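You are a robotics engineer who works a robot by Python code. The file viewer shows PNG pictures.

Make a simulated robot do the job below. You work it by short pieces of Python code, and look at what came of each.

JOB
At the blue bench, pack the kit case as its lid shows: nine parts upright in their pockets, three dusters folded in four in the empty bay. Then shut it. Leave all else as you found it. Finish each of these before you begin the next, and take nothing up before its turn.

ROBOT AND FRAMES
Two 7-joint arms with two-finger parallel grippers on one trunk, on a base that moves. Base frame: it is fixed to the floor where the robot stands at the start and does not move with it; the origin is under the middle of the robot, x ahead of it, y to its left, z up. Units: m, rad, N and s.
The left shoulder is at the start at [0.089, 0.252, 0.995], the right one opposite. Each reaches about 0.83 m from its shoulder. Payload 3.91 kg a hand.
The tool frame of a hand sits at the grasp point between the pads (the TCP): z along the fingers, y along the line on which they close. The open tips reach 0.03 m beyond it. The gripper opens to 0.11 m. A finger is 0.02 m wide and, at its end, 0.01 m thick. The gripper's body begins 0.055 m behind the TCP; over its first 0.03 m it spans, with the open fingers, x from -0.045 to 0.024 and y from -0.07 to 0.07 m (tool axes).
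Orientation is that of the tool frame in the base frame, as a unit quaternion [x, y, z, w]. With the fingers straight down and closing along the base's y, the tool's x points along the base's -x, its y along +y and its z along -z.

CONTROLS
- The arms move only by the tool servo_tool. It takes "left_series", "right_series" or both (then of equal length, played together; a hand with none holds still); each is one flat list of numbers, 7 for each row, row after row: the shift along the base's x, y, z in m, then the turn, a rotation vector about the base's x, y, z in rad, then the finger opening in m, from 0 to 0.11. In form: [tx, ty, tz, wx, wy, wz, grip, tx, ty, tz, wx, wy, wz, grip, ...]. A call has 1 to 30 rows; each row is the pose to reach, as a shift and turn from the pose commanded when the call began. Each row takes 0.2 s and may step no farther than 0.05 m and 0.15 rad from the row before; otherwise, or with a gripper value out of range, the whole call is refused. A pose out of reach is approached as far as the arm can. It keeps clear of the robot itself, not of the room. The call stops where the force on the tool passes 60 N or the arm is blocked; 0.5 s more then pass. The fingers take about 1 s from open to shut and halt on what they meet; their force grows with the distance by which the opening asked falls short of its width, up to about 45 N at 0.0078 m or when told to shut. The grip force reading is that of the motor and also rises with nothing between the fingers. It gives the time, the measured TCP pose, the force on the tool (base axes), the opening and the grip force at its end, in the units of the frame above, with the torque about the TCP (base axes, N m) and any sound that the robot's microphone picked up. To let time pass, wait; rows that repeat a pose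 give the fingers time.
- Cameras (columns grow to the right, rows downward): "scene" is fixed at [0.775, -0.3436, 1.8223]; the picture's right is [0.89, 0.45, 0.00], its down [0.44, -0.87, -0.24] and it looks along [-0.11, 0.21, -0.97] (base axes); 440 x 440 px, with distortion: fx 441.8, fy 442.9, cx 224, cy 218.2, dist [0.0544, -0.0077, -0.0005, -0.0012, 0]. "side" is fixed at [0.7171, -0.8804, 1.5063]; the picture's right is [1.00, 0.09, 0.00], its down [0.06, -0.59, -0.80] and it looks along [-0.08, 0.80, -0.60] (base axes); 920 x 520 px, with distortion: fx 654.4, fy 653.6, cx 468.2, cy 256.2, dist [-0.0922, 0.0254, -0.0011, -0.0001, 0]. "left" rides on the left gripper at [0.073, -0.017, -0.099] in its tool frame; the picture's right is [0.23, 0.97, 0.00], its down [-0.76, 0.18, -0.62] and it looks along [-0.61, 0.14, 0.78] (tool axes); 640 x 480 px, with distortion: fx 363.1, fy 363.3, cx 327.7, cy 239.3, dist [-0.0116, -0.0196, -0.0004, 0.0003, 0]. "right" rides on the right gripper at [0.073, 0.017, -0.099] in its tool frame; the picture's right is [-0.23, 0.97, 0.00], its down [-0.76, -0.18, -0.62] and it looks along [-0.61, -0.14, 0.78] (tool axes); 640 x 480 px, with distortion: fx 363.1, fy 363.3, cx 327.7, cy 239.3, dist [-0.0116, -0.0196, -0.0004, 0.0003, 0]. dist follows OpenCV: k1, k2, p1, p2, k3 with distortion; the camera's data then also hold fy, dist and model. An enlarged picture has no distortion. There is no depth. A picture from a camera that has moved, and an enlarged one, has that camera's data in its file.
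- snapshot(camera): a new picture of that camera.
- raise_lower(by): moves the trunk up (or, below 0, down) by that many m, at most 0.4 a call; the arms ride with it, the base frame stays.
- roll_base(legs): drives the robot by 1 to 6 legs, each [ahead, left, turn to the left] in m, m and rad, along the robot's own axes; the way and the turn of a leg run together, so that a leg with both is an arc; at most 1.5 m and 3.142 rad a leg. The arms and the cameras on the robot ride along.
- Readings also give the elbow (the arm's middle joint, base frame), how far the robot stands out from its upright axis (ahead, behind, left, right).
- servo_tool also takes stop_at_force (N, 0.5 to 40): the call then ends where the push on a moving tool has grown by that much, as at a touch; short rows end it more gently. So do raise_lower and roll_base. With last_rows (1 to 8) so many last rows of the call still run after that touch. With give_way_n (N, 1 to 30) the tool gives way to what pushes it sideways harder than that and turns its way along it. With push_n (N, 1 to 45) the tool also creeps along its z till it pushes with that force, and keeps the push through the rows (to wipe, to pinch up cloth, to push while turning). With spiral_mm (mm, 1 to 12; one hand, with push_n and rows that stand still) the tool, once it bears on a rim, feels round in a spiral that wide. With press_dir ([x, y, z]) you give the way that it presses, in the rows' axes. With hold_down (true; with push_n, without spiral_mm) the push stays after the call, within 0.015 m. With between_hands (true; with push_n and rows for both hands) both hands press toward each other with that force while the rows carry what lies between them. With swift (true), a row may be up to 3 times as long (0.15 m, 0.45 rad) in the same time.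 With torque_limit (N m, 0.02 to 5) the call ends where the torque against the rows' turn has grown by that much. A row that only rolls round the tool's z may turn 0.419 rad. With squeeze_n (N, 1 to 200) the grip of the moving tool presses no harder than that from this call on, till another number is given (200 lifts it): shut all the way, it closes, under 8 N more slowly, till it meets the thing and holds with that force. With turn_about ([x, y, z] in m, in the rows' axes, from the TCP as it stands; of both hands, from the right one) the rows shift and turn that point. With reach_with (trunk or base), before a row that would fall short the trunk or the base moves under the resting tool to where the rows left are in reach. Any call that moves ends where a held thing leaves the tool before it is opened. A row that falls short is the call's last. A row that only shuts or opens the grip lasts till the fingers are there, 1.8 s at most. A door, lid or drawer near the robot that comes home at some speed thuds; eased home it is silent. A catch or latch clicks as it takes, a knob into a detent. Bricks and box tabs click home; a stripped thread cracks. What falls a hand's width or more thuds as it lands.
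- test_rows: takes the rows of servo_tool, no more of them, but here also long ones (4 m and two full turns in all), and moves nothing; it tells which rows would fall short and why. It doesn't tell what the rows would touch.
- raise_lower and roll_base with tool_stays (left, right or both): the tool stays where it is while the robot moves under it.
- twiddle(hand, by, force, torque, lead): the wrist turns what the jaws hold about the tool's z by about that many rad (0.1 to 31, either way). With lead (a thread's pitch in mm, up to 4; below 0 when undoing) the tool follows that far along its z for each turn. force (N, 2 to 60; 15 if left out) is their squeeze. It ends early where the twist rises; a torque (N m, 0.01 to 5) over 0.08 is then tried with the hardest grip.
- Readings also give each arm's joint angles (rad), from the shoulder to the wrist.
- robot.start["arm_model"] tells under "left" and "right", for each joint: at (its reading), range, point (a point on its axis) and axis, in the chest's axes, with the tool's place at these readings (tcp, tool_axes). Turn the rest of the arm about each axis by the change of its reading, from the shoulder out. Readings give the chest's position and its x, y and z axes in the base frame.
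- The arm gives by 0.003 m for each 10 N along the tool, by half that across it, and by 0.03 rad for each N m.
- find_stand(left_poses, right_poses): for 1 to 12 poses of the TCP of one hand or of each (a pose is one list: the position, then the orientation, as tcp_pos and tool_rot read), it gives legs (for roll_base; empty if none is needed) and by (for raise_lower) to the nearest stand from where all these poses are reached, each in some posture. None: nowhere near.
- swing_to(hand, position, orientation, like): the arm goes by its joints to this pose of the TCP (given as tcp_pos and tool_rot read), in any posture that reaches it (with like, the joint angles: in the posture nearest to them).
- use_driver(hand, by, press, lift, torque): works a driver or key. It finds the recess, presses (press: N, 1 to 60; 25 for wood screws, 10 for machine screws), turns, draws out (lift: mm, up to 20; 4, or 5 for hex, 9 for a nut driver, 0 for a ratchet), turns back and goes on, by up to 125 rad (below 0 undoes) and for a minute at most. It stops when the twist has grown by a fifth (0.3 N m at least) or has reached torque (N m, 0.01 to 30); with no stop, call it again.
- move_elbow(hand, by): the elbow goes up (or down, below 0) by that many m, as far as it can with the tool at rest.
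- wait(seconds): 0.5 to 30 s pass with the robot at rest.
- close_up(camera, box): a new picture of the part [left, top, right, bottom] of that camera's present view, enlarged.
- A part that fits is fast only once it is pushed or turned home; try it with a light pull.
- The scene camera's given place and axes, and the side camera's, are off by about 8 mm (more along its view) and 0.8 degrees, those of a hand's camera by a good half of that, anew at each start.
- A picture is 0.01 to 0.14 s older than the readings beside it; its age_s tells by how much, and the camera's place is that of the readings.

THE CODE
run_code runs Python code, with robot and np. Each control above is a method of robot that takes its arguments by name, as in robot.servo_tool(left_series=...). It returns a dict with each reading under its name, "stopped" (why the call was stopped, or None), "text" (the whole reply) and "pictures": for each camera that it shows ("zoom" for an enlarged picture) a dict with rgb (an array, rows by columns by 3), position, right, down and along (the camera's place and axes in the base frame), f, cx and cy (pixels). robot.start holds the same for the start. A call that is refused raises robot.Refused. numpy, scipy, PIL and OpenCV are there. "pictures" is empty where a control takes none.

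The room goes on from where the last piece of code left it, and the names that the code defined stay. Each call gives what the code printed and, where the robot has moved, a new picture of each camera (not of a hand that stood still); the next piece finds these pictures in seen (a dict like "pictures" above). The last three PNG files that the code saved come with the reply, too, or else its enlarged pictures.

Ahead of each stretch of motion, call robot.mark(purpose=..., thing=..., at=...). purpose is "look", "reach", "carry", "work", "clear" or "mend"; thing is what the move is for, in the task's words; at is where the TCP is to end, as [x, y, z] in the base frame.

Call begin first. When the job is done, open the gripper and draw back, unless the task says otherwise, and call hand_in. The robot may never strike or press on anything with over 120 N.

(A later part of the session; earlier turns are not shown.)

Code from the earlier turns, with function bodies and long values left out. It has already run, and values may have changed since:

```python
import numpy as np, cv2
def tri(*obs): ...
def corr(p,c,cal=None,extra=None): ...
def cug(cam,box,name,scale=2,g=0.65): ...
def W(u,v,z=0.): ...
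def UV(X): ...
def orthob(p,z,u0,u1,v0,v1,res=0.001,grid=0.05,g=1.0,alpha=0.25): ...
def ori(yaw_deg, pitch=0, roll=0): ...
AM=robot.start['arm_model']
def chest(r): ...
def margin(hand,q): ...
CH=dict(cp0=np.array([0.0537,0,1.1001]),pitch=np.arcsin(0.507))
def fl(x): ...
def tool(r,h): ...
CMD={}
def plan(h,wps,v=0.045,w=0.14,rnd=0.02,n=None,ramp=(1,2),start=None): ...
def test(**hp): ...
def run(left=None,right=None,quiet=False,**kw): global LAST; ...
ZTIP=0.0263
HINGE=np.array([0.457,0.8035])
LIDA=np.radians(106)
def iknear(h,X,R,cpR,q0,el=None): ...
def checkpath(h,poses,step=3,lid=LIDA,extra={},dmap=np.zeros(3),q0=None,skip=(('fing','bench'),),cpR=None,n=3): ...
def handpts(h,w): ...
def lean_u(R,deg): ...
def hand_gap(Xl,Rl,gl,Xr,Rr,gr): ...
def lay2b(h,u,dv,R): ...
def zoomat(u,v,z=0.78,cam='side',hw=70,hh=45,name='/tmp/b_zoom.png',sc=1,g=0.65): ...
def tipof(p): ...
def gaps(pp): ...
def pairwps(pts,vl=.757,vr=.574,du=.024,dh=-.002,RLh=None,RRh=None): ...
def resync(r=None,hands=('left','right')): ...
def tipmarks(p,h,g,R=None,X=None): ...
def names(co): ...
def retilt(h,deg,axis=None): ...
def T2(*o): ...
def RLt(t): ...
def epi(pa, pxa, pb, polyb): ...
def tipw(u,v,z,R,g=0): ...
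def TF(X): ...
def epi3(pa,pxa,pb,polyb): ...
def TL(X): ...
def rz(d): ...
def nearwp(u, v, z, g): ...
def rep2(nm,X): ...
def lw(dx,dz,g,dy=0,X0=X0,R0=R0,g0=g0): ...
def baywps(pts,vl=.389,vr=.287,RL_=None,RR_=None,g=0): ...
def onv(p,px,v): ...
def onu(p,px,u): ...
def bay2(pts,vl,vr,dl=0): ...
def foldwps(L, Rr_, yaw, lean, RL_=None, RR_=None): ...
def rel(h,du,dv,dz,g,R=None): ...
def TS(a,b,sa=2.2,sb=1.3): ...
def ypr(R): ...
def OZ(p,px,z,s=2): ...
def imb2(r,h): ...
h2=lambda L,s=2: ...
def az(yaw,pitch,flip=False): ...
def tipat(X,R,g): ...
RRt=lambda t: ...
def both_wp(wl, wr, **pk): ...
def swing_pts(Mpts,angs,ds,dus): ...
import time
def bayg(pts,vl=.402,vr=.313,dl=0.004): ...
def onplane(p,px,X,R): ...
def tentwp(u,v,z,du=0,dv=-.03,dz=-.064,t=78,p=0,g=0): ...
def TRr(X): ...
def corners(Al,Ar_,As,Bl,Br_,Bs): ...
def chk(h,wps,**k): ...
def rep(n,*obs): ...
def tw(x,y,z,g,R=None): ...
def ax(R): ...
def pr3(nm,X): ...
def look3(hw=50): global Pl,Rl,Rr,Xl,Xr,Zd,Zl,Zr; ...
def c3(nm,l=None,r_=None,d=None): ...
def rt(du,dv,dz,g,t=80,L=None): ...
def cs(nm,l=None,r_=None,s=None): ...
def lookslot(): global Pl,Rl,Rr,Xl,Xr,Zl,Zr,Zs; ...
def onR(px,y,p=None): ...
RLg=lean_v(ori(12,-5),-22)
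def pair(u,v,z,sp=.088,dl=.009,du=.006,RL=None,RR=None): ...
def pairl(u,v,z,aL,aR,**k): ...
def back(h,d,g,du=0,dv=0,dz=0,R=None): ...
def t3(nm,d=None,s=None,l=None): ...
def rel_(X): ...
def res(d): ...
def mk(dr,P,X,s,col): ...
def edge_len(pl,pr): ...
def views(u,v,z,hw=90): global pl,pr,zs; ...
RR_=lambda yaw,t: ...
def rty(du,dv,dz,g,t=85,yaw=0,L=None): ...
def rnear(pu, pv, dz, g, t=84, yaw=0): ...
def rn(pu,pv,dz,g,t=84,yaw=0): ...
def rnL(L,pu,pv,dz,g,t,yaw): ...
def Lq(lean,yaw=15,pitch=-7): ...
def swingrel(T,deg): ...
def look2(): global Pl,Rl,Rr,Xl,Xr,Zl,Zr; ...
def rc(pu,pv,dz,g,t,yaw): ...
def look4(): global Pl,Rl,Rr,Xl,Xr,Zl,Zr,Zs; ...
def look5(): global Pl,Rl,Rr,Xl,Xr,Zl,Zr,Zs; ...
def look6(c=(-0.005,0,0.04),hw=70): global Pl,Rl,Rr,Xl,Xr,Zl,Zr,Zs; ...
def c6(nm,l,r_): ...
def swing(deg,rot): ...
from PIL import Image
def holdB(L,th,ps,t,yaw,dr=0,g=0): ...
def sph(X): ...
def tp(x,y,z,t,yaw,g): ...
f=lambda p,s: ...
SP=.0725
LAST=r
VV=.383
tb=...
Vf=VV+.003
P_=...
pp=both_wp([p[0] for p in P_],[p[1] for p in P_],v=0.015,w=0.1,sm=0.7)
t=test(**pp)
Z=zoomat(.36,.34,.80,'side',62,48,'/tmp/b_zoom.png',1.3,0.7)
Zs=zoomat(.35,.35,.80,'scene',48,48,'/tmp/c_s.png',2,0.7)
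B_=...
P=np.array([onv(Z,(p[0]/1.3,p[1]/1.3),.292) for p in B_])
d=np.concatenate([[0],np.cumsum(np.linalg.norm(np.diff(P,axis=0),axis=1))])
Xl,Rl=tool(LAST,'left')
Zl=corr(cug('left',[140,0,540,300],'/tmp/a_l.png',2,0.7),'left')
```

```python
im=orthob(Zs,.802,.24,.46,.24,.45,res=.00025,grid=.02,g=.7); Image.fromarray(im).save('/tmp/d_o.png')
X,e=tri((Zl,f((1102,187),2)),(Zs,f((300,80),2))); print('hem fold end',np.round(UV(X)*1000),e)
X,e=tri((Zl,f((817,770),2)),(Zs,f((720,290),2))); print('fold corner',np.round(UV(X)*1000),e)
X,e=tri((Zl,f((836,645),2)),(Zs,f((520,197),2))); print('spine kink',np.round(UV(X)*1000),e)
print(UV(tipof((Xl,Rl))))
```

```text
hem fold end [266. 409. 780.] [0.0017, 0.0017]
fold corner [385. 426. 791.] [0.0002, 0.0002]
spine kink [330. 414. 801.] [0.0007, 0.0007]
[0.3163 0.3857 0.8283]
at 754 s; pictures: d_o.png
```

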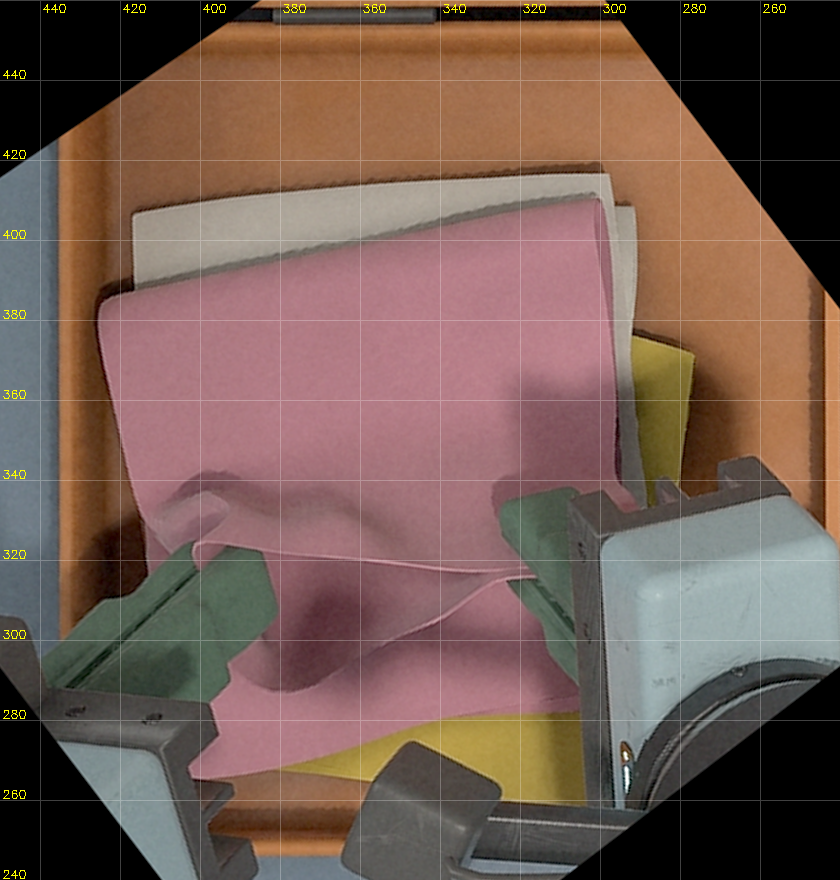

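```python
rl=[back('left',0,.012),back('left',0,.013),back('left',.008,.013,-.002),back('left',.02,.013,-.005),back('left',.04,.013,-.008),back('left',.06,.015,-.008,0,.015),back('left',.07,.02,-.008,0,.045)]
rr=[back('right',0,.012),back('right',0,.014),back('right',.008,.014,-.003),back('right',.02,.014,-.008),back('right',.04,.014,-.012),back('right',.06,.016,-.012,0,.015),back('right',.07,.02,-.012,0,.045)]
t=test(left=rl,right=rr); print(t); assert 'every row' in t
checkpath('left',rl,step=3); checkpath('right',rr,step=3)
robot.mark(purpose='clear',thing='pink duster',at=fl(rr[-1][0]))
r=run(left=rl,right=rr); time.sleep(1.5)
Z=zoomat(.35,.34,.79,'side',62,48,'/tmp/b_zoom.png',1.3,0.7)
Zs=zoomat(.35,.35,.79,'scene',48,48,'/tmp/c_s.png',2,0.7)
```

```text
every row is in reach
0 [304. 396. 848.] e0.000 m0.56 el [0.16 0.76 1.08] [('fing-case', 35), ('body-case', 62), ('body-bench', 92)]
3 [289. 404. 864.] e0.000 m0.60 el [0.16 0.77 1.09] [('fing-case', 37), ('body-case', 80), ('body-bench', 107)]
6 [261. 424. 948.] e0.000 m0.58 el [0.15 0.8  1.14] [('fing-case', 110), ('elbow-shelf', 127), ('upper-shelf', 132)]
0 [321. 302. 844.] e0.000 m0.63 el [ 0.03 -0.01  0.98] [('body-case', 50), ('fing-case', 55), ('body-bench', 86)]
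3 [305. 292. 859.] e0.000 m0.55 el [ 0.02 -0.02  0.99] [('fing-case', 55), ('body-case', 66), ('body-bench', 102)]
6 [280. 270. 944.] e0.000 m0.43 el [ 0.   -0.04  1.03] [('fing-case', 109), ('body-case', 154), ('body-bench', 186)]
t=756.3 stopped=None
  left uvz [261.  423.7 948.1] ypr [ 10.4  28.5 -28.3] w 0.0196 gf 0.1 F [-0.3, -0.7, 0.5] q [ 2.26  0.28 -1.74  1.94 -2.11  1.06 -1.23] el [0.15 0.8  1.15]
  right uvz [279.2 269.2 943.6] ypr [-76.4 -23.6  31.1] w 0.0203 gf 0.0 F [-0.7, -0.1, 0.2] q [ 1.64  1.07 -1.03  2.09 -1.78  1.13 -0.73] el [ 0.   -0.04  1.03]
   > left joints allow a turn about the tool's z of: [2.443, -5.061] | right joints allow a turn about the tool's z of: [4.189, -2.269]
at 756 s; pictures: scene, right, left, side, b_zoom.png, c_s.png
```

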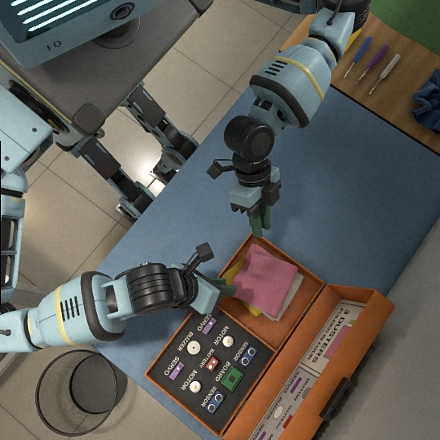

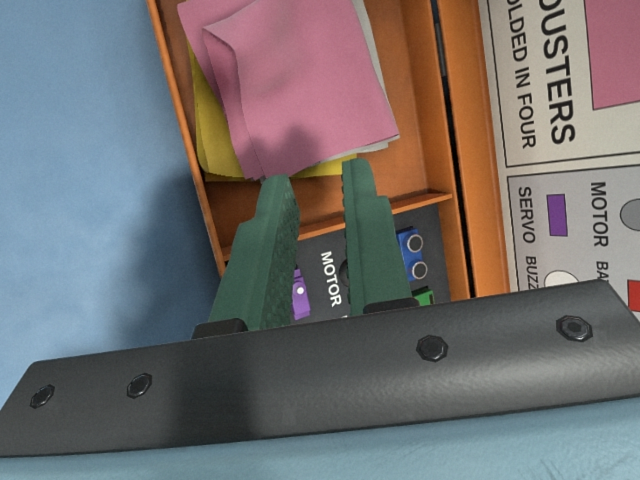

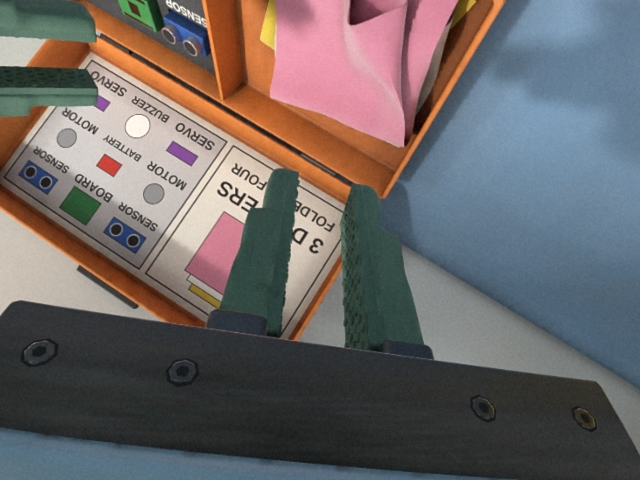

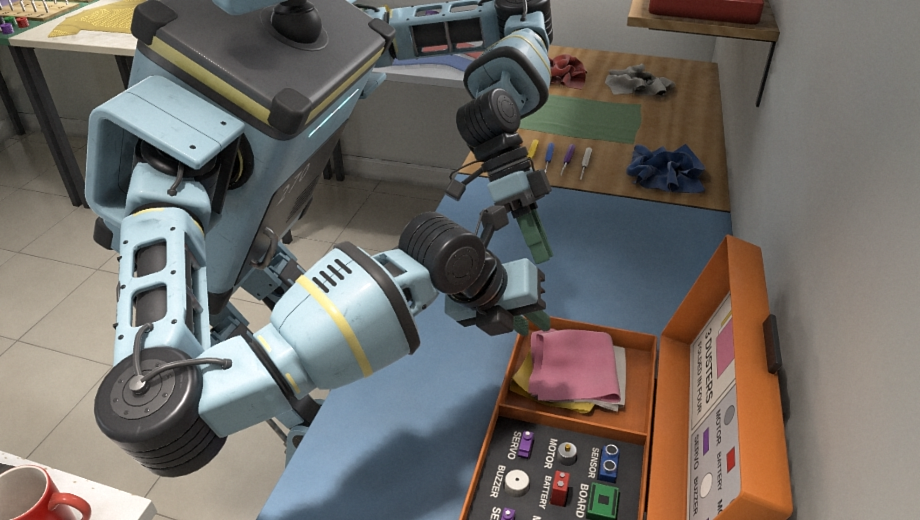

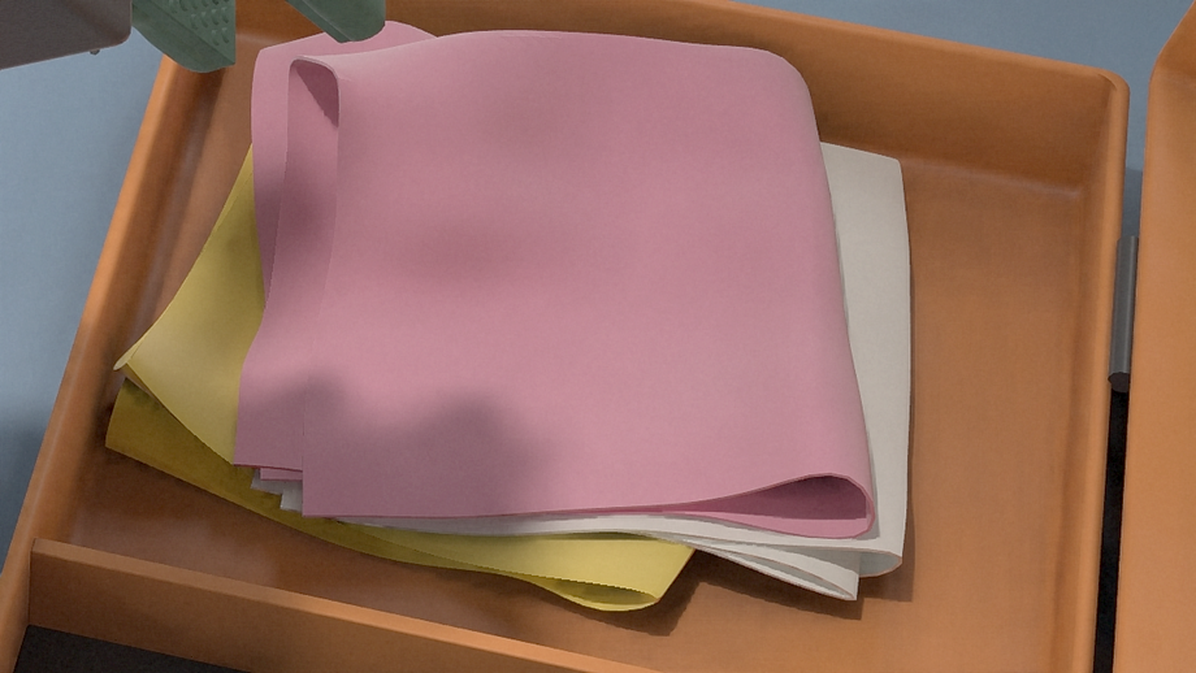

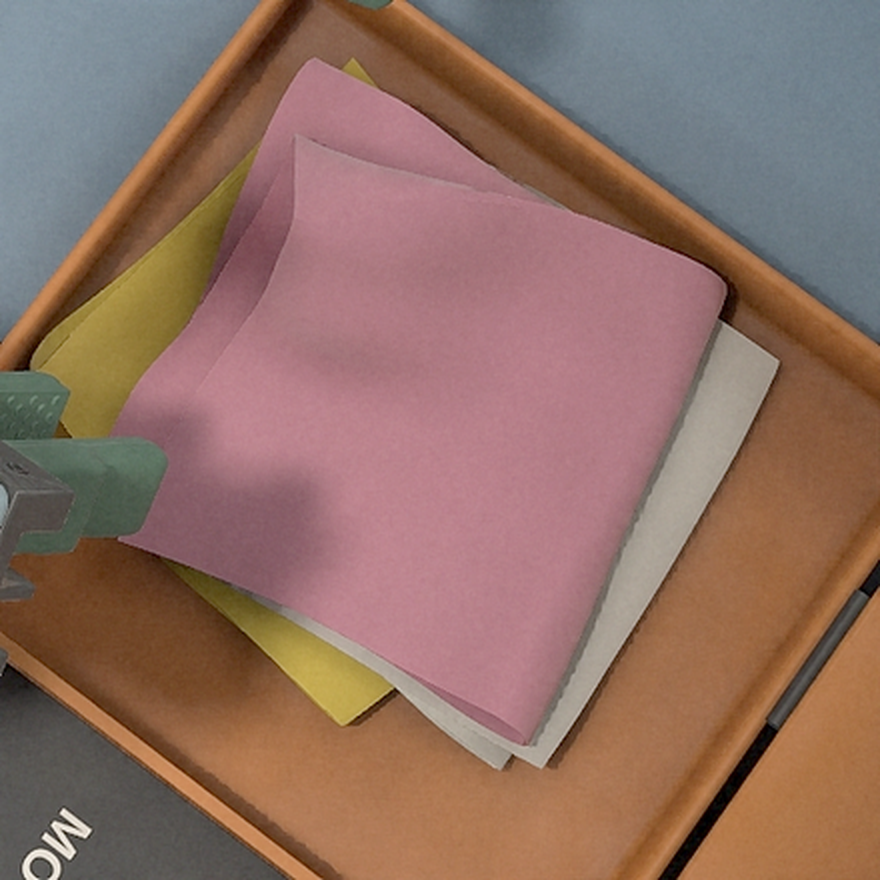

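```python
Xl,Rl=tool(LAST,'left'); Xr,Rr=tool(LAST,'right')
Zr=corr(cug('right',[150,0,430,210],'/tmp/b_r.png',2,0.7),'right')
Zl=corr(cug('left',[250,0,510,195],'/tmp/a_l.png',2,0.7),'left')
for nm,pd,ps in (('M loop top',(305,57),(297,137)),('M loop side',(338,85),(296,205)),('top corner B',(303,515),(118,540)),('hem fold end',(257,55),(313,58)),('fold open',(875,515),(528,742))):
    print(nm,T2((Z,f(pd,1.3)),(Zs,f(ps,2))))
Zc=zoomat(.35,.14,.80,'side',85,62,'/tmp/c_s.png',1.3,0.7)
```

```text
M loop top (array([276., 388., 807.]), [0.001, 0.001])
M loop side (array([287., 372., 816.]), [0.0006, 0.0006])
top corner B (array([299., 281., 783.]), [0.0001, 0.0001])
hem fold end (array([264., 412., 782.]), [0.0007, 0.0007])
fold open (array([411., 302., 794.]), [0.0001, 0.0001])
at 756 s; pictures: b_r.png, a_l.png, c_s.png
```

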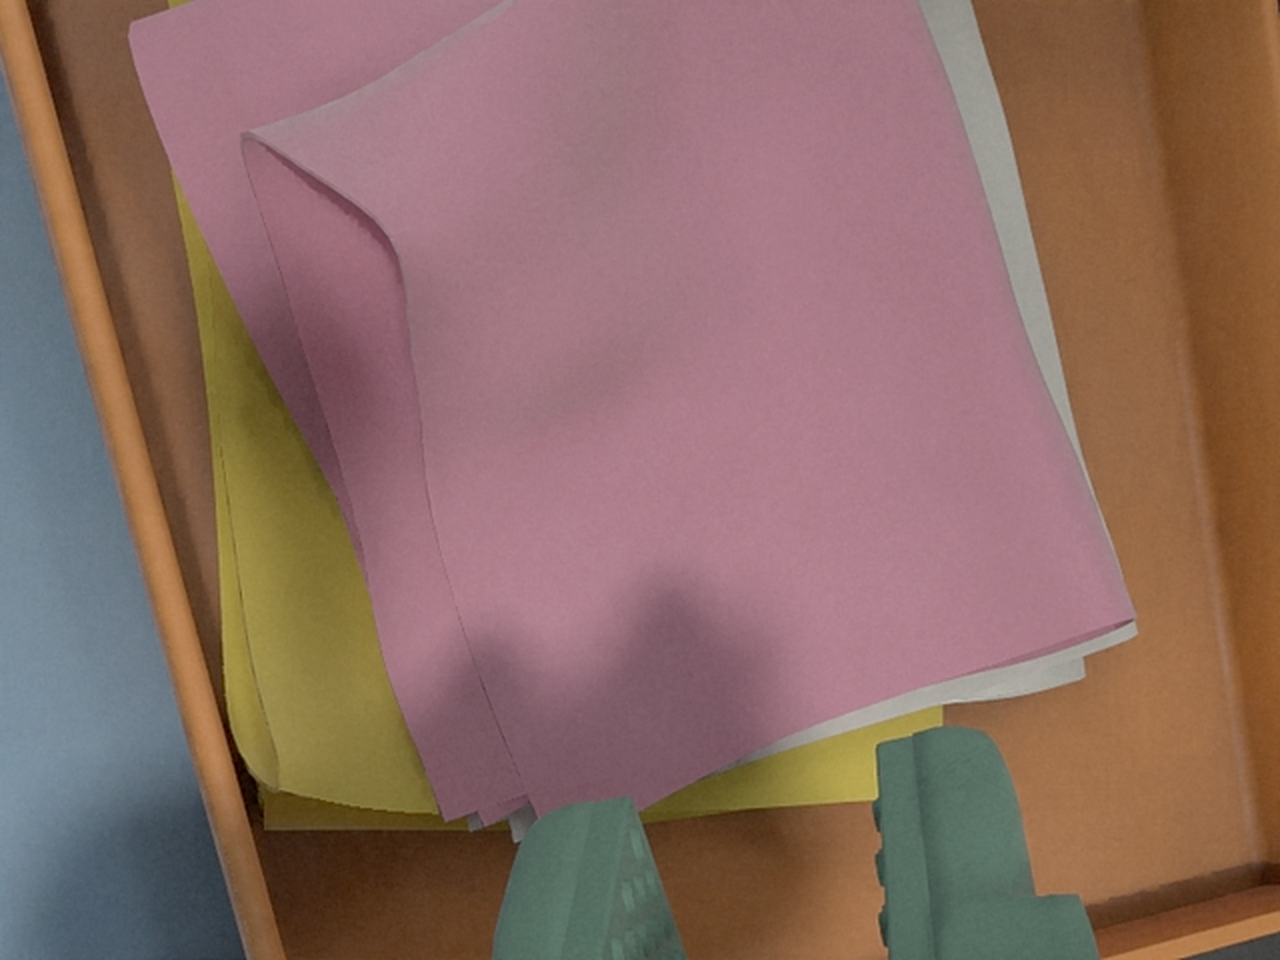

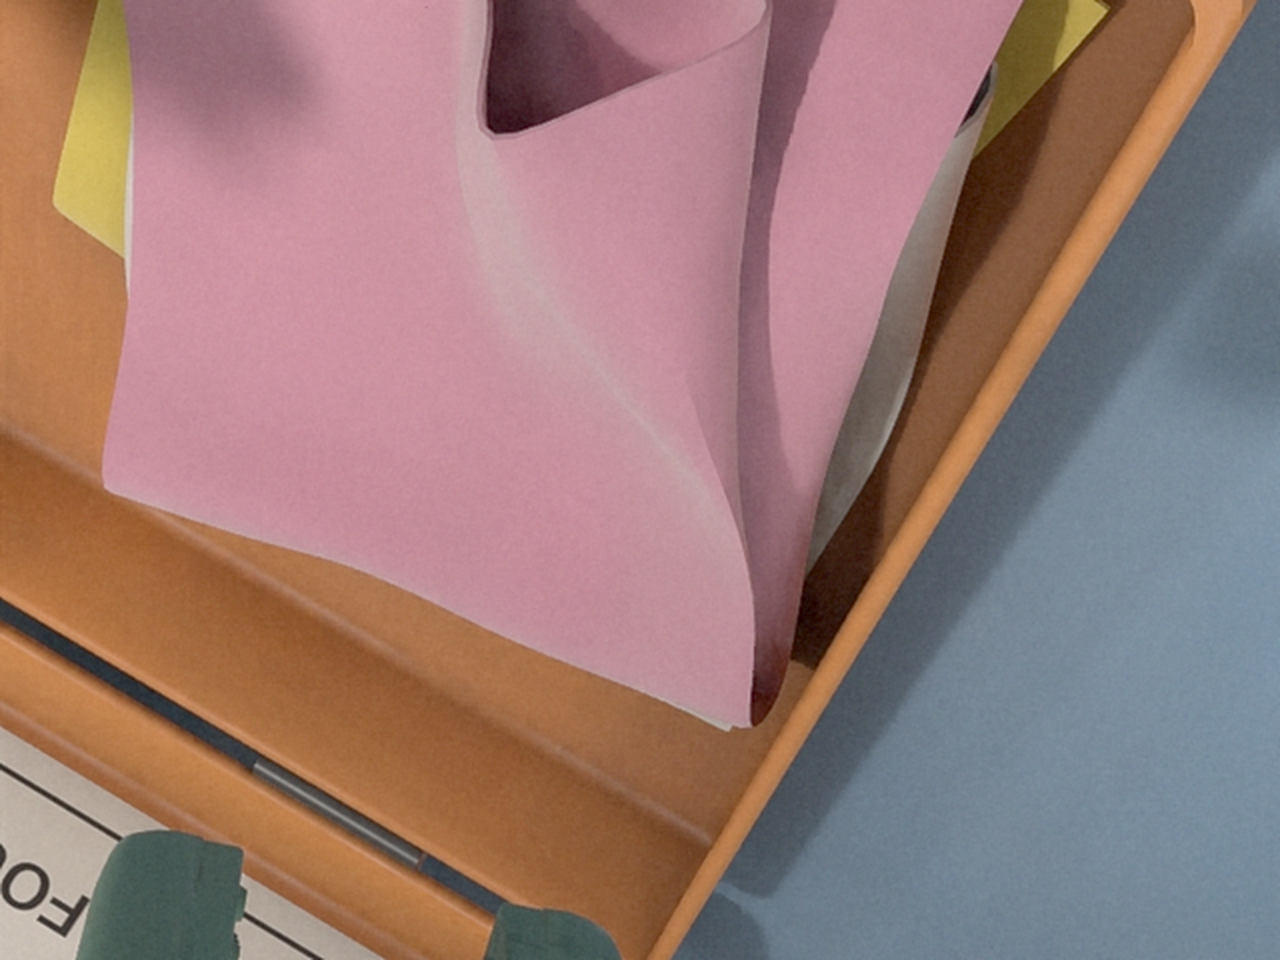

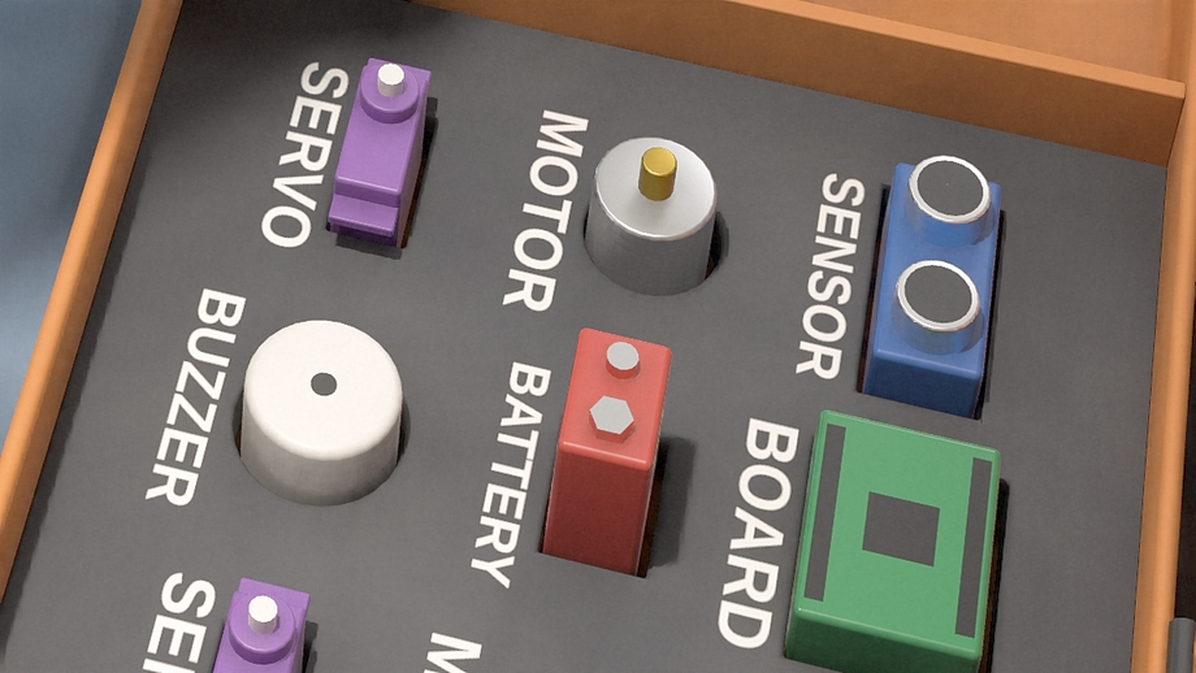

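```python
Zl=corr(cug('left',[0,150,240,330],'/tmp/a_l.png',2,0.7),'left')
Z=corr(cug('side',[700,270,840,420],'/tmp/b_zoom.png',1.6,0.7),'side')
Zs=corr(cug('scene',[270,330,380,440],'/tmp/c_s.png',2,0.7),'scene')
print(LIDA)
```

```text
1.8500490071139892
at 756 s; pictures: a_l.png, b_zoom.png, c_s.png
```

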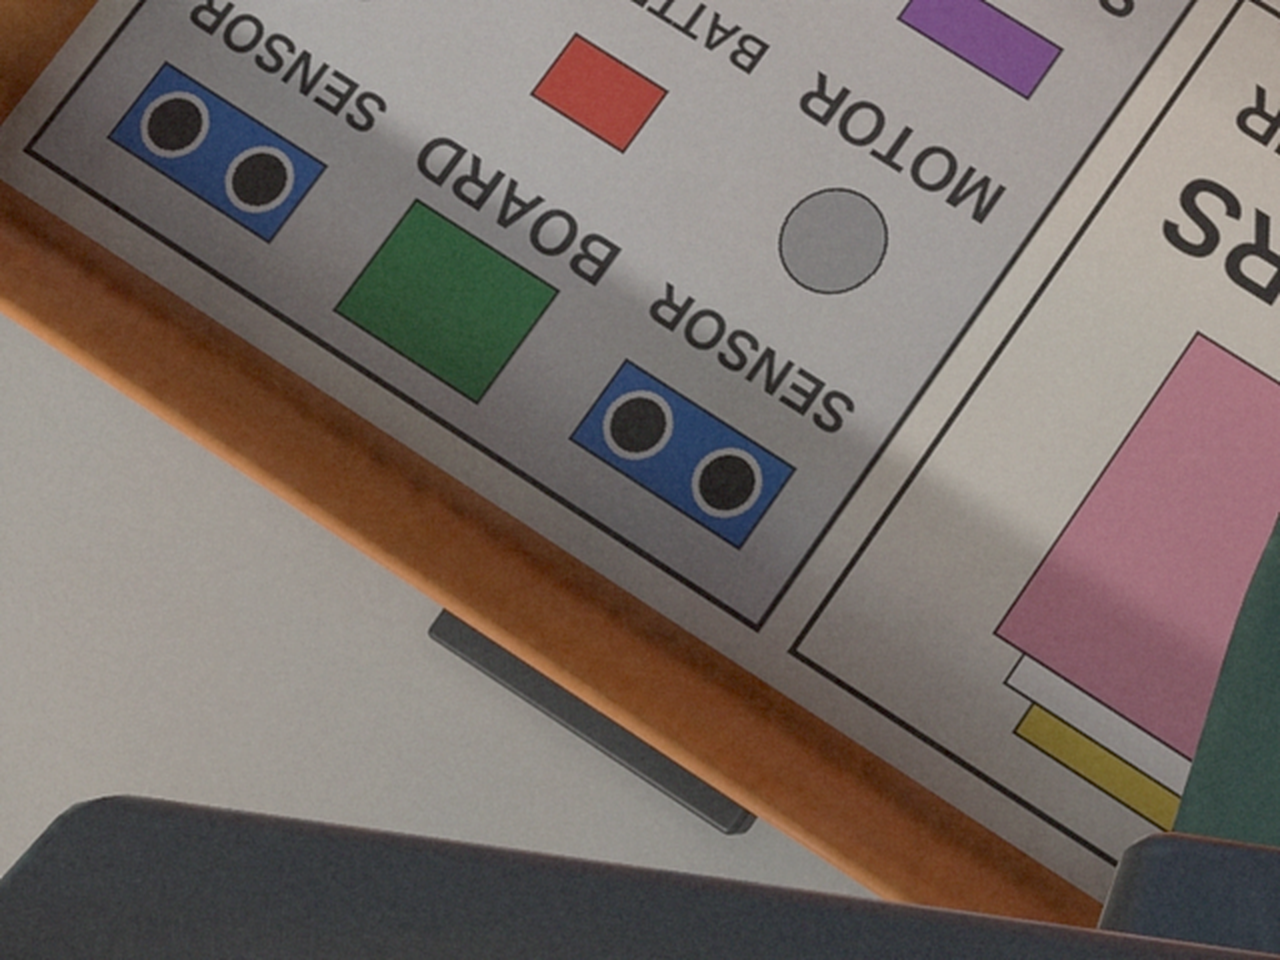

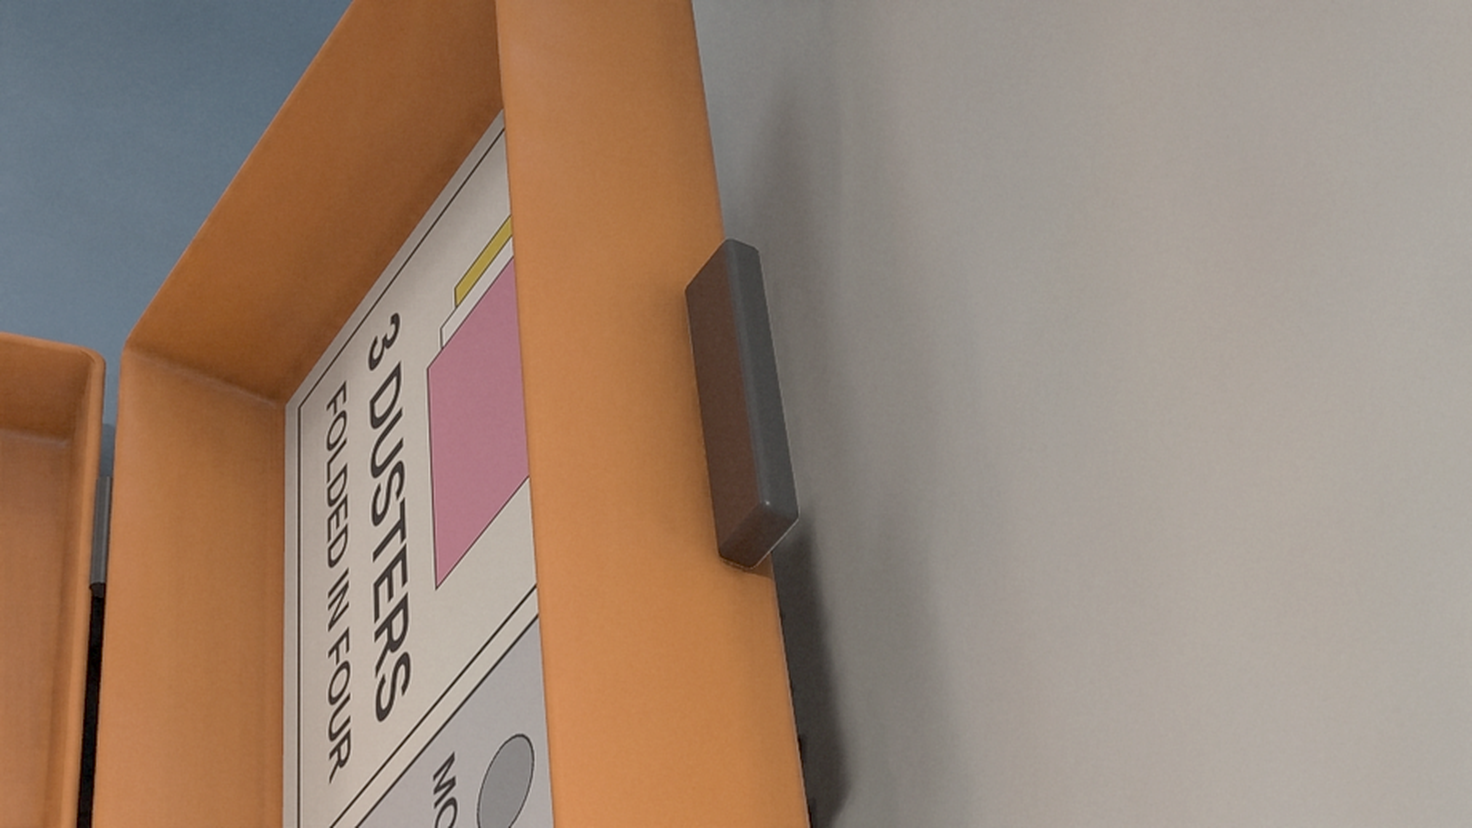

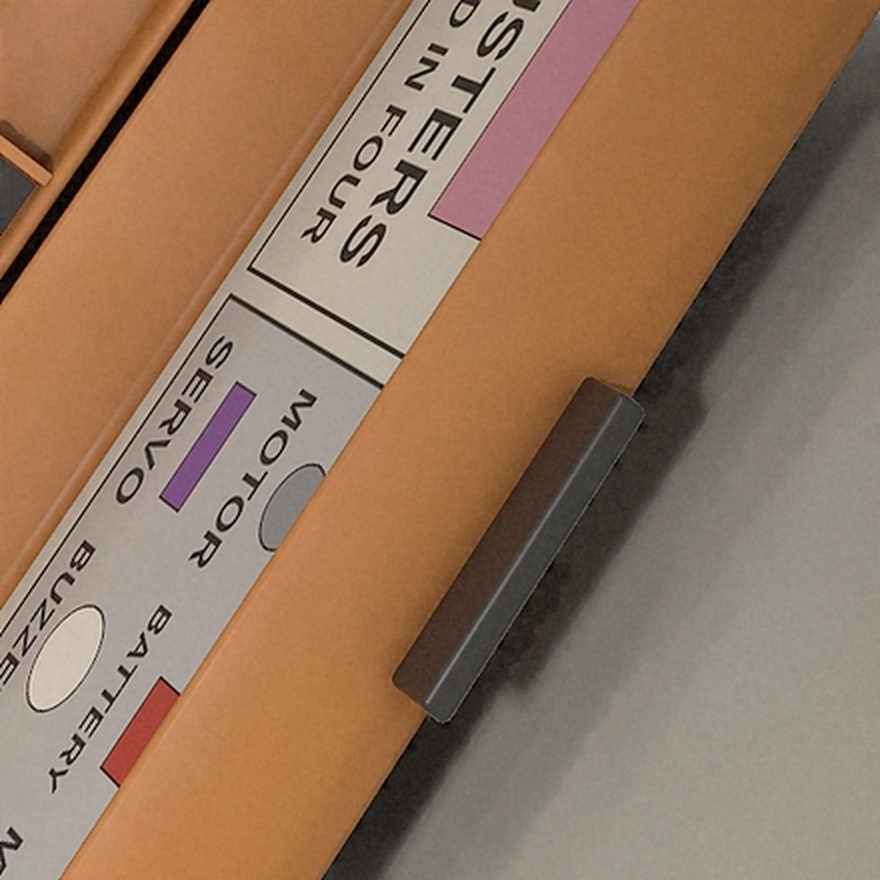

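```python
def TT(*obs):
    X,e=tri(*obs); return np.round(UV(X)*1000,1),e
pts={'near top front':((765,505),(425,708),(430,632)),'near top back':((798,518),(445,722),None),'near base front':((721,553),(393,682),None),'far top front':((727,240),(625,395),(728,832)),'far top back':((758,249),(644,404),None),'far base front':((686,290),(585,380),None),'near base back':((753,568),None,None)}
for nm,(a,b,c) in pts.items():
    if b is None: continue
    P,e=TT((Z,f(a,1.6)),(Zs,f(b,2)))
    d=P[[0,2]]/1000-HINGE; al=np.array([-np.cos(LIDA),np.sin(LIDA)]); n_=np.array([np.sin(LIDA),np.cos(LIDA)])
    print(nm,P,e,'lid coords',np.round([d@al*1000,d@n_*1000],1))
    if c: print('    with left',TT((Z,f(a,1.6)),(Zs,f(b,2)),(Zl,f(c,2))))
print(HINGE,CH)
for h in ('left','right'): print(h,[np.round(j['range'],2).tolist() for j in robot.start['arm_model'][h]['joints']] if 'joints' in robot.start['arm_model'][h] else robot.start['arm_model'][h].keys())
```

```text
near top front [ 552.6  194.6 1013.9] [0.0008, 0.0008] lid coords [228.6  33.9]
    with left (array([ 552.5,  194.2, 1013.4]), [0.0008, 0.0011, 0.0011])
near top back [ 558.6  194.8 1011.9] [0.0003, 0.0003] lid coords [228.3  40.2]
near base front [548.3 194.6 999.4] [0.0005, 0.0005] lid coords [213.5  33.8]
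far top front [ 552.5  273.  1013. ] [0.0005, 0.0005] lid coords [227.7  34.1]
    with left (array([ 552. ,  271.8, 1013.3]), [0.0005, 0.0014, 0.0016])
far top back [ 558.2  274.1 1011. ] [0.0004, 0.0004] lid coords [227.4  40.1]
far base front [547.7 271.5 999. ] [0.0003, 0.0003] lid coords [212.9  33.3]
[0.457  0.8035] {'cp0': array([0.0537, 0.    , 1.1001]), 'pitch': np.float64(0.5317007169557096)}
left dict_keys(['at', 'range', 'point', 'axis', 'slides', 'tcp', 'tool_axes'])
right dict_keys(['at', 'range', 'point', 'axis', 'slides', 'tcp', 'tool_axes'])
at 756 s; pictures: none, as the robot has not moved
```

```python
ROFF=np.array([.003,.006,0.])   # told minus map, right hand
def lidpt(lam,a,n):
    l=np.radians(lam); return HINGE+a*np.array([-np.cos(l),np.sin(l)])+n*np.array([np.sin(l),np.cos(l)])
def tabpose(lam,phi,g,a=.2235,n=.037,beyond=.006,v=.2335,back_=0,off=None,yaw=0):
    off=ROFF if off is None else off
    p=lidpt(lam,a,n); R=ori(yaw,phi)
    return [W(p[0]+off[0],v+off[1],p[1]+off[2])-R.apply([0,0,ZTIP-beyond+back_]),R,g]
cpR=chest(LAST)
for phi in (20,30,40,50):
    p=tabpose(106,phi,.1); print('phi',phi,test(right=[tabpose(106,phi,.1,back_=.08),p]))
q=None
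for lam,phi in ((106,40),(90,42),(70,45),(50,48),(30,52),(15,55),(0,58)):
    p=tabpose(lam,phi,.08); print(lam,end=' '); q=checkpath('right',[p,p,p],step=9,lid=np.radians(lam),q0=q,n=3); print('   q',np.round(q,2))
print(AM['right']['range'])
```

```text
phi 20 right hand would fall short: row 1, 2 (row 1: joint 7 at its end (1 is at the shoulder); short by 0.014 m and 0.07 rad; no clear posture reaches the last pose from here; it does with the base 0.1 m ahead and 0.0 to the left; it does with the tool turned by [-0.087, -0.524, 0.0] rad about the base axes; with reach_with the robot looks for a place from which the rows are in reach)
phi 30 every row is in reach
phi 40 every row is in reach
phi 50 every row is in reach
106 0 [ 544.  240. 1024.] e0.000 m0.39 el [0.14 0.12 1.11] [('fing-lid', -5), ('fing-wall', 21), ('body-wall', 48)]
2 [ 544.  240. 1024.] e0.000 m0.39 el [0.14 0.12 1.11] [('fing-lid', -5), ('fing-wall', 21), ('body-wall', 48)]
   q [ 2.11  0.43 -1.31  0.95 -2.06  1.18 -2.61]
90 0 [ 483.  240. 1042.] e0.000 m0.61 el [0.12 0.06 1.11] [('fing-lid', -4), ('body-lid', 63), ('fing-wall', 82)]
2 [ 483.  240. 1042.] e0.000 m0.61 el [0.12 0.06 1.11] [('fing-lid', -4), ('body-lid', 63), ('fing-wall', 82)]
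   q [ 2.11  0.63 -1.31  1.37 -2.11  1.28 -2.4 ]
70 0 [ 404.  240. 1041.] e0.000 m0.65 el [0.08 0.01 1.1 ] [('fing-lid', -5), ('body-lid', 72), ('cam-lid', 109)]
2 [ 404.  240. 1041.] e0.000 m0.65 el [0.08 0.01 1.1 ] [('fing-lid', -5), ('body-lid', 72), ('cam-lid', 109)]
   q [ 2.08  0.82 -1.31  1.79 -2.17  1.35 -2.18]
50 0 [ 330.  240. 1012.] e0.000 m0.38 el [ 0.04 -0.03  1.08] [('fing-lid', -5), ('body-lid', 77), ('cam-lid', 121)]
2 [ 330.  240. 1012.] e0.000 m0.38 el [ 0.04 -0.03  1.08] [('fing-lid', -5), ('body-lid', 77), ('cam-lid', 121)]
   q [ 2.01  0.98 -1.33  2.14 -2.28  1.39 -1.98]
30 0 [269. 240. 960.] e0.000 m0.12 el [ 0.01 -0.05  1.06] [('fing-lid', -5), ('body-lid', 78), ('cam-lid', 127)]
2 [269. 240. 960.] e0.000 m0.12 el [ 0.01 -0.05  1.06] [('fing-lid', -5), ('body-lid', 78), ('cam-lid', 127)]
   q [ 1.88  1.09 -1.4   2.4  -2.54  1.39 -1.79]
15 0 [237. 240. 909.] e0.000 m0.03 el [-0.01 -0.05  1.04] [('fing-lid', -5), ('body-lid', 75), ('fing-case', 81)]
2 [237. 240. 909.] e0.000 m0.03 el [-0.01 -0.05  1.04] [('fing-lid', -5), ('body-lid', 75), ('fing-case', 81)]
   q [ 1.73  1.13 -1.5   2.49 -2.83  1.37 -1.67]
0 0 [219. 240. 851.] e0.051 m0.00 el [-0.02 -0.05  1.01] [('fing-lid', -5), ('fing-case', 27), ('cam-bench', 53)]
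2 [219. 240. 851.] e0.051 m0.00 el [-0.01 -0.05  1.02] [('fing-lid', -5), ('fing-case', 27), ('cam-bench', 53)]
   q [ 1.69  1.12 -1.74  2.49 -2.86  1.36 -1.5 ]
[[-1.15192, 2.96706], [-0.40143, 2.56563], [-2.56563, 2.56563], [0.03491, 2.51327], [-2.86234, 2.86234], [-2.00713, 2.00713], [-3.00197, 3.00197]]
at 756 s; pictures: scene, side
```

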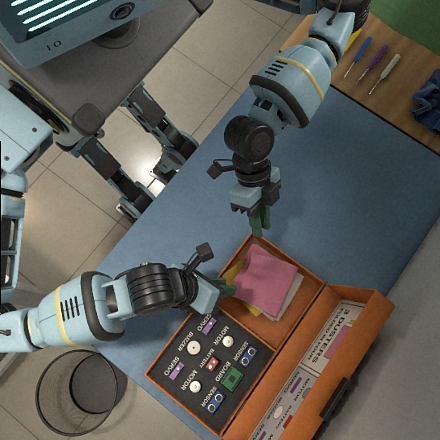

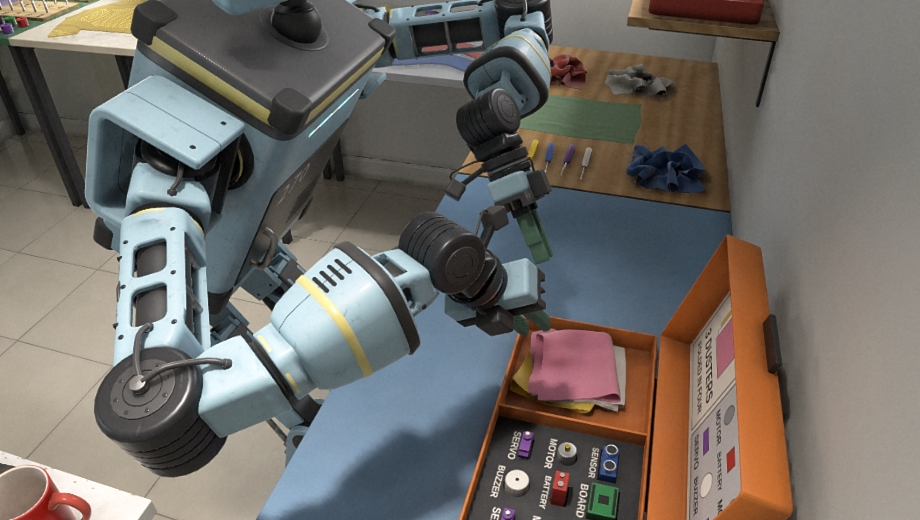

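```python
for p0,p1 in ((36,36),(36,28),(36,20)):
    q=None; rows=[]
    for lam in (106,90,70,50,30,15,0):
        phi=p0+(p1-p0)*(106-lam)/106; p=tabpose(lam,phi,.08); rows.append(p)
        q=np.array(LAST['right_joint angles']) if q is None else q
        for _ in range(3): q,e,er,pts=iknear('right',p[0],p[1],cpR,q)
        if lam in (106,30,15,0): print(p0,p1,lam,'e%.3f m%.2f'%(e,margin('right',q)),np.round(q,2),'el',np.round(UV(pts[3]),2),'sh',np.round(UV(pts[1]),2),'wr',np.round(UV(pts[5]),2))
    print(test(right=[tabpose(106,p0,.1,back_=.08)]+rows))
```

```text
36 36 106 e0.000 m0.32 [ 2.13  0.38 -1.3   0.84 -2.01  1.23 -2.68] el [0.15 0.14 1.11] sh [-0.17  0.23  1.1 ] wr [0.43 0.24 1.18]
36 36 30 e0.000 m0.27 [ 1.96  1.02 -1.34  2.25 -2.14  1.48 -1.94] el [ 0.03 -0.03  1.08] sh [-0.17  0.23  1.1 ] wr [0.16 0.24 1.12]
36 36 15 e0.000 m0.16 [ 1.85  1.08 -1.4   2.35 -2.29  1.43 -1.85] el [ 0.01 -0.04  1.06] sh [-0.17  0.23  1.1 ] wr [0.13 0.24 1.07]
36 36 0 e0.000 m0.14 [ 1.73  1.09 -1.49  2.38 -2.48  1.37 -1.78] el [-0.   -0.05  1.03] sh [-0.17  0.23  1.1 ] wr [0.11 0.24 1.01]
every row is in reach
36 28 106 e0.000 m0.32 [ 2.13  0.38 -1.3   0.84 -2.01  1.23 -2.68] el [0.15 0.14 1.11] sh [-0.17  0.23  1.1 ] wr [0.43 0.24 1.18]
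36 28 30 e0.000 m0.34 [ 1.97  0.99 -1.32  2.18 -2.02  1.52 -1.99] el [ 0.03 -0.03  1.08] sh [-0.17  0.23  1.1 ] wr [0.18 0.24 1.13]
36 28 15 e0.000 m0.23 [ 1.88  1.04 -1.37  2.28 -2.13  1.47 -1.91] el [ 0.02 -0.04  1.06] sh [-0.17  0.23  1.1 ] wr [0.15 0.24 1.08]
36 28 0 e0.000 m0.21 [ 1.77  1.06 -1.45  2.3  -2.27  1.4  -1.86] el [ 0.01 -0.04  1.04] sh [-0.17  0.23  1.1 ] wr [0.14 0.24 1.03]
every row is in reach
36 20 106 e0.000 m0.32 [ 2.13  0.38 -1.3   0.84 -2.01  1.23 -2.68] el [0.15 0.14 1.11] sh [-0.17  0.23  1.1 ] wr [0.43 0.24 1.18]
36 20 30 e0.000 m0.41 [ 1.99  0.96 -1.3   2.1  -1.92  1.57 -2.04] el [ 0.04 -0.02  1.08] sh [-0.17  0.23  1.1 ] wr [0.2  0.24 1.14]
36 20 15 e0.000 m0.31 [ 1.9   1.01 -1.35  2.2  -1.99  1.52 -1.97] el [ 0.03 -0.03  1.06] sh [-0.17  0.23  1.1 ] wr [0.17 0.24 1.09]
36 20 0 e0.000 m0.30 [ 1.79  1.02 -1.42  2.22 -2.08  1.45 -1.94] el [ 0.02 -0.03  1.04] sh [-0.17  0.23  1.1 ] wr [0.16 0.24 1.04]
every row is in reach
at 756 s; pictures: scene, side
```

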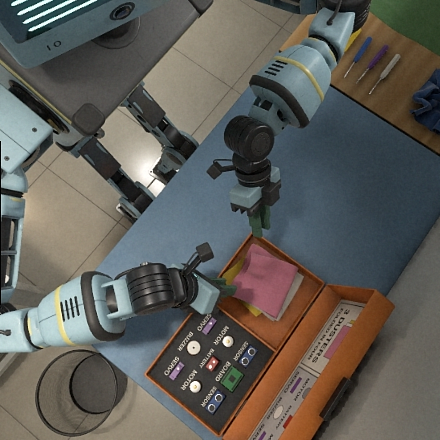

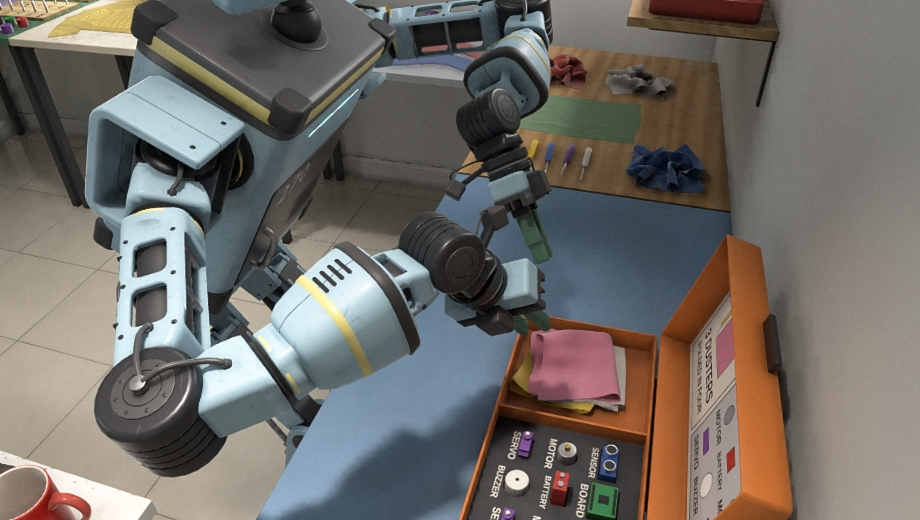

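```python
Rp_=lean_u(RLg,20); print(ax(Rp_), UV(tipof(CMD['left'])))
wl=[tipw(.287,.362,.865,lean_u(RLg,25),0.0),tipw(.291,.352,.818,Rp_,0),tipw(.290,.366,.799,Rp_,0),tipw(.287,.385,.7925,Rp_,0)]
pl=plan('left',wl,v=.02,w=.1,rnd=.008,ramp=(1,3))
pl+= [pl[-1]]
up=plan('left',[tipw(.285,.392,.85,Rp_,0),tipw(.27,.44,.92,Rp_,0)],v=.03,w=.1,rnd=.02,start=pl[-1],ramp=(2,2))
rows=pl+up
print(len(pl),len(rows),[int(1000*hand_gap(*p,*CMD['right'])[0]) for p in rows]); print([np.round(UV(tipof(p))*1000).tolist() for p in pl])
t=test(left=rows); print(t)
checkpath('left',rows,step=4)
print('lowest',min((p[0]+p[1].apply(handpts('left',0)['fing']))[:,2].min() for p in rows))
```

```text
[[-0.97, -0.16, -0.18], [-0.07, 0.91, -0.42], [0.23, -0.39, -0.89]] [0.2742 0.4133 0.9272]
12 19 [88, 81, 76, 70, 64, 53, 45, 52, 66, 76, 81, 81, 79, 80, 90, 101, 106, 112, 116]
[[276.0, 406.0, 918.0], [279.0, 394.0, 904.0], [282.0, 383.0, 890.0], [285.0, 371.0, 876.0], [287.0, 361.0, 861.0], [289.0, 357.0, 843.0], [290.0, 354.0, 825.0], [290.0, 359.0, 808.0], [289.0, 371.0, 798.0], [288.0, 380.0, 794.0], [287.0, 385.0, 793.0], [287.0, 385.0, 793.0]]
every row is in reach
0 [264. 416. 939.] e0.000 m0.63 el [0.16 0.79 1.14] [('fing-case', 102), ('elbow-shelf', 129), ('upper-shelf', 134)]
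4 [279. 372. 883.] e0.000 m0.51 el [0.16 0.74 1.1 ] [('fing-case', 56), ('body-case', 101), ('body-bench', 137)]
8 [283. 381. 821.] e0.000 m0.51 el [0.16 0.74 1.06] [('fing-case', 23), ('body-case', 44), ('body-bench', 78)]
12 [280. 397. 826.] e0.000 m0.56 el [0.16 0.76 1.07] [('fing-case', 22), ('body-case', 55), ('body-bench', 83)]
16 [269. 433. 918.] e0.000 m0.69 el [0.16 0.81 1.12] [('fing-case', 84), ('elbow-shelf', 124), ('upper-shelf', 129)]
18 [264. 450. 943.] e0.000 m0.71 el [0.15 0.82 1.14] [('fing-case', 111), ('elbow-shelf', 123), ('upper-shelf', 128)]
lowest 0.7867091137196001
at 756 s; pictures: scene, side
```

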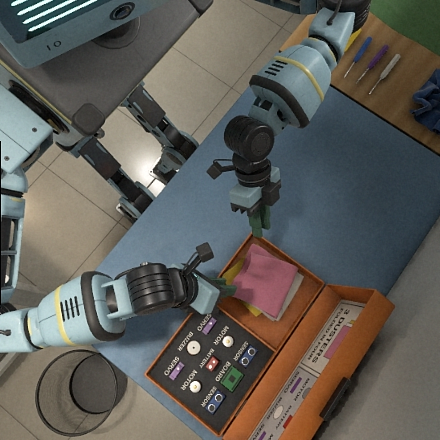

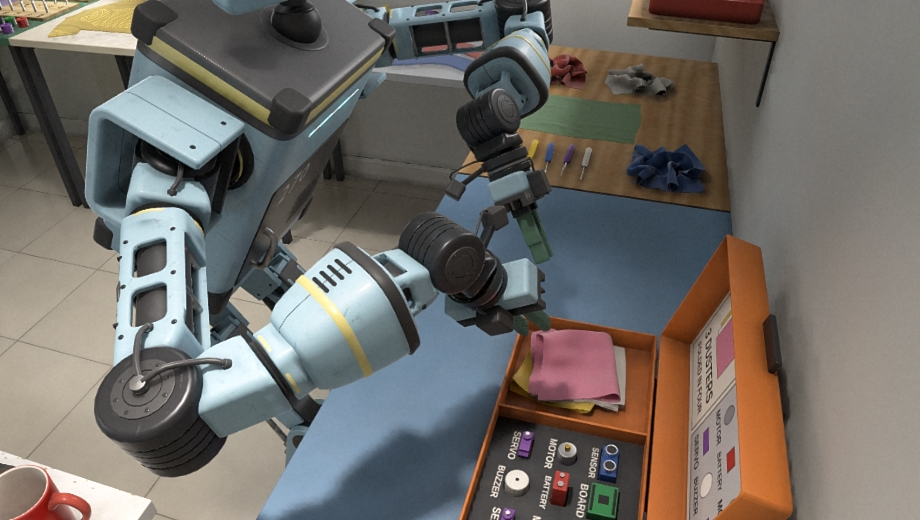

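```python
wl=[tipw(.292,.362,.865,lean_u(RLg,25),0.0),tipw(.297,.352,.818,Rp_,0),tipw(.296,.366,.799,Rp_,0),tipw(.292,.386,.7925,Rp_,0)]
pl=plan('left',wl,v=.02,w=.1,rnd=.008,ramp=(1,3))
t=test(left=pl); assert 'every row' in t
robot.mark(purpose='work',thing='smooth down the corner of the pink duster',at=fl(pl[-1][0]))
r=run(left=pl)
Z=zoomat(.33,.36,.79,'side',56,42,'/tmp/b_zoom.png',1.3,0.7)
Zr=corr(cug('right',[150,0,430,210],'/tmp/b_r.png',2,0.7),'right')
```

```text
t=759.0 stopped=None
  left uvz [285.3 396.1 816.3] ypr [  9.2  10.9 -24.8] w 0.0000 gf 0.0 F [-0.7, -0.7, 0.7] q [ 2.01  0.15 -1.8   1.53 -1.87  0.9  -1.52] el [0.16 0.76 1.06]
   > left joints allow a turn about the tool's z of: [1.571, -5.236]
at 759 s; pictures: scene, left, side, b_zoom.png, b_r.png
```

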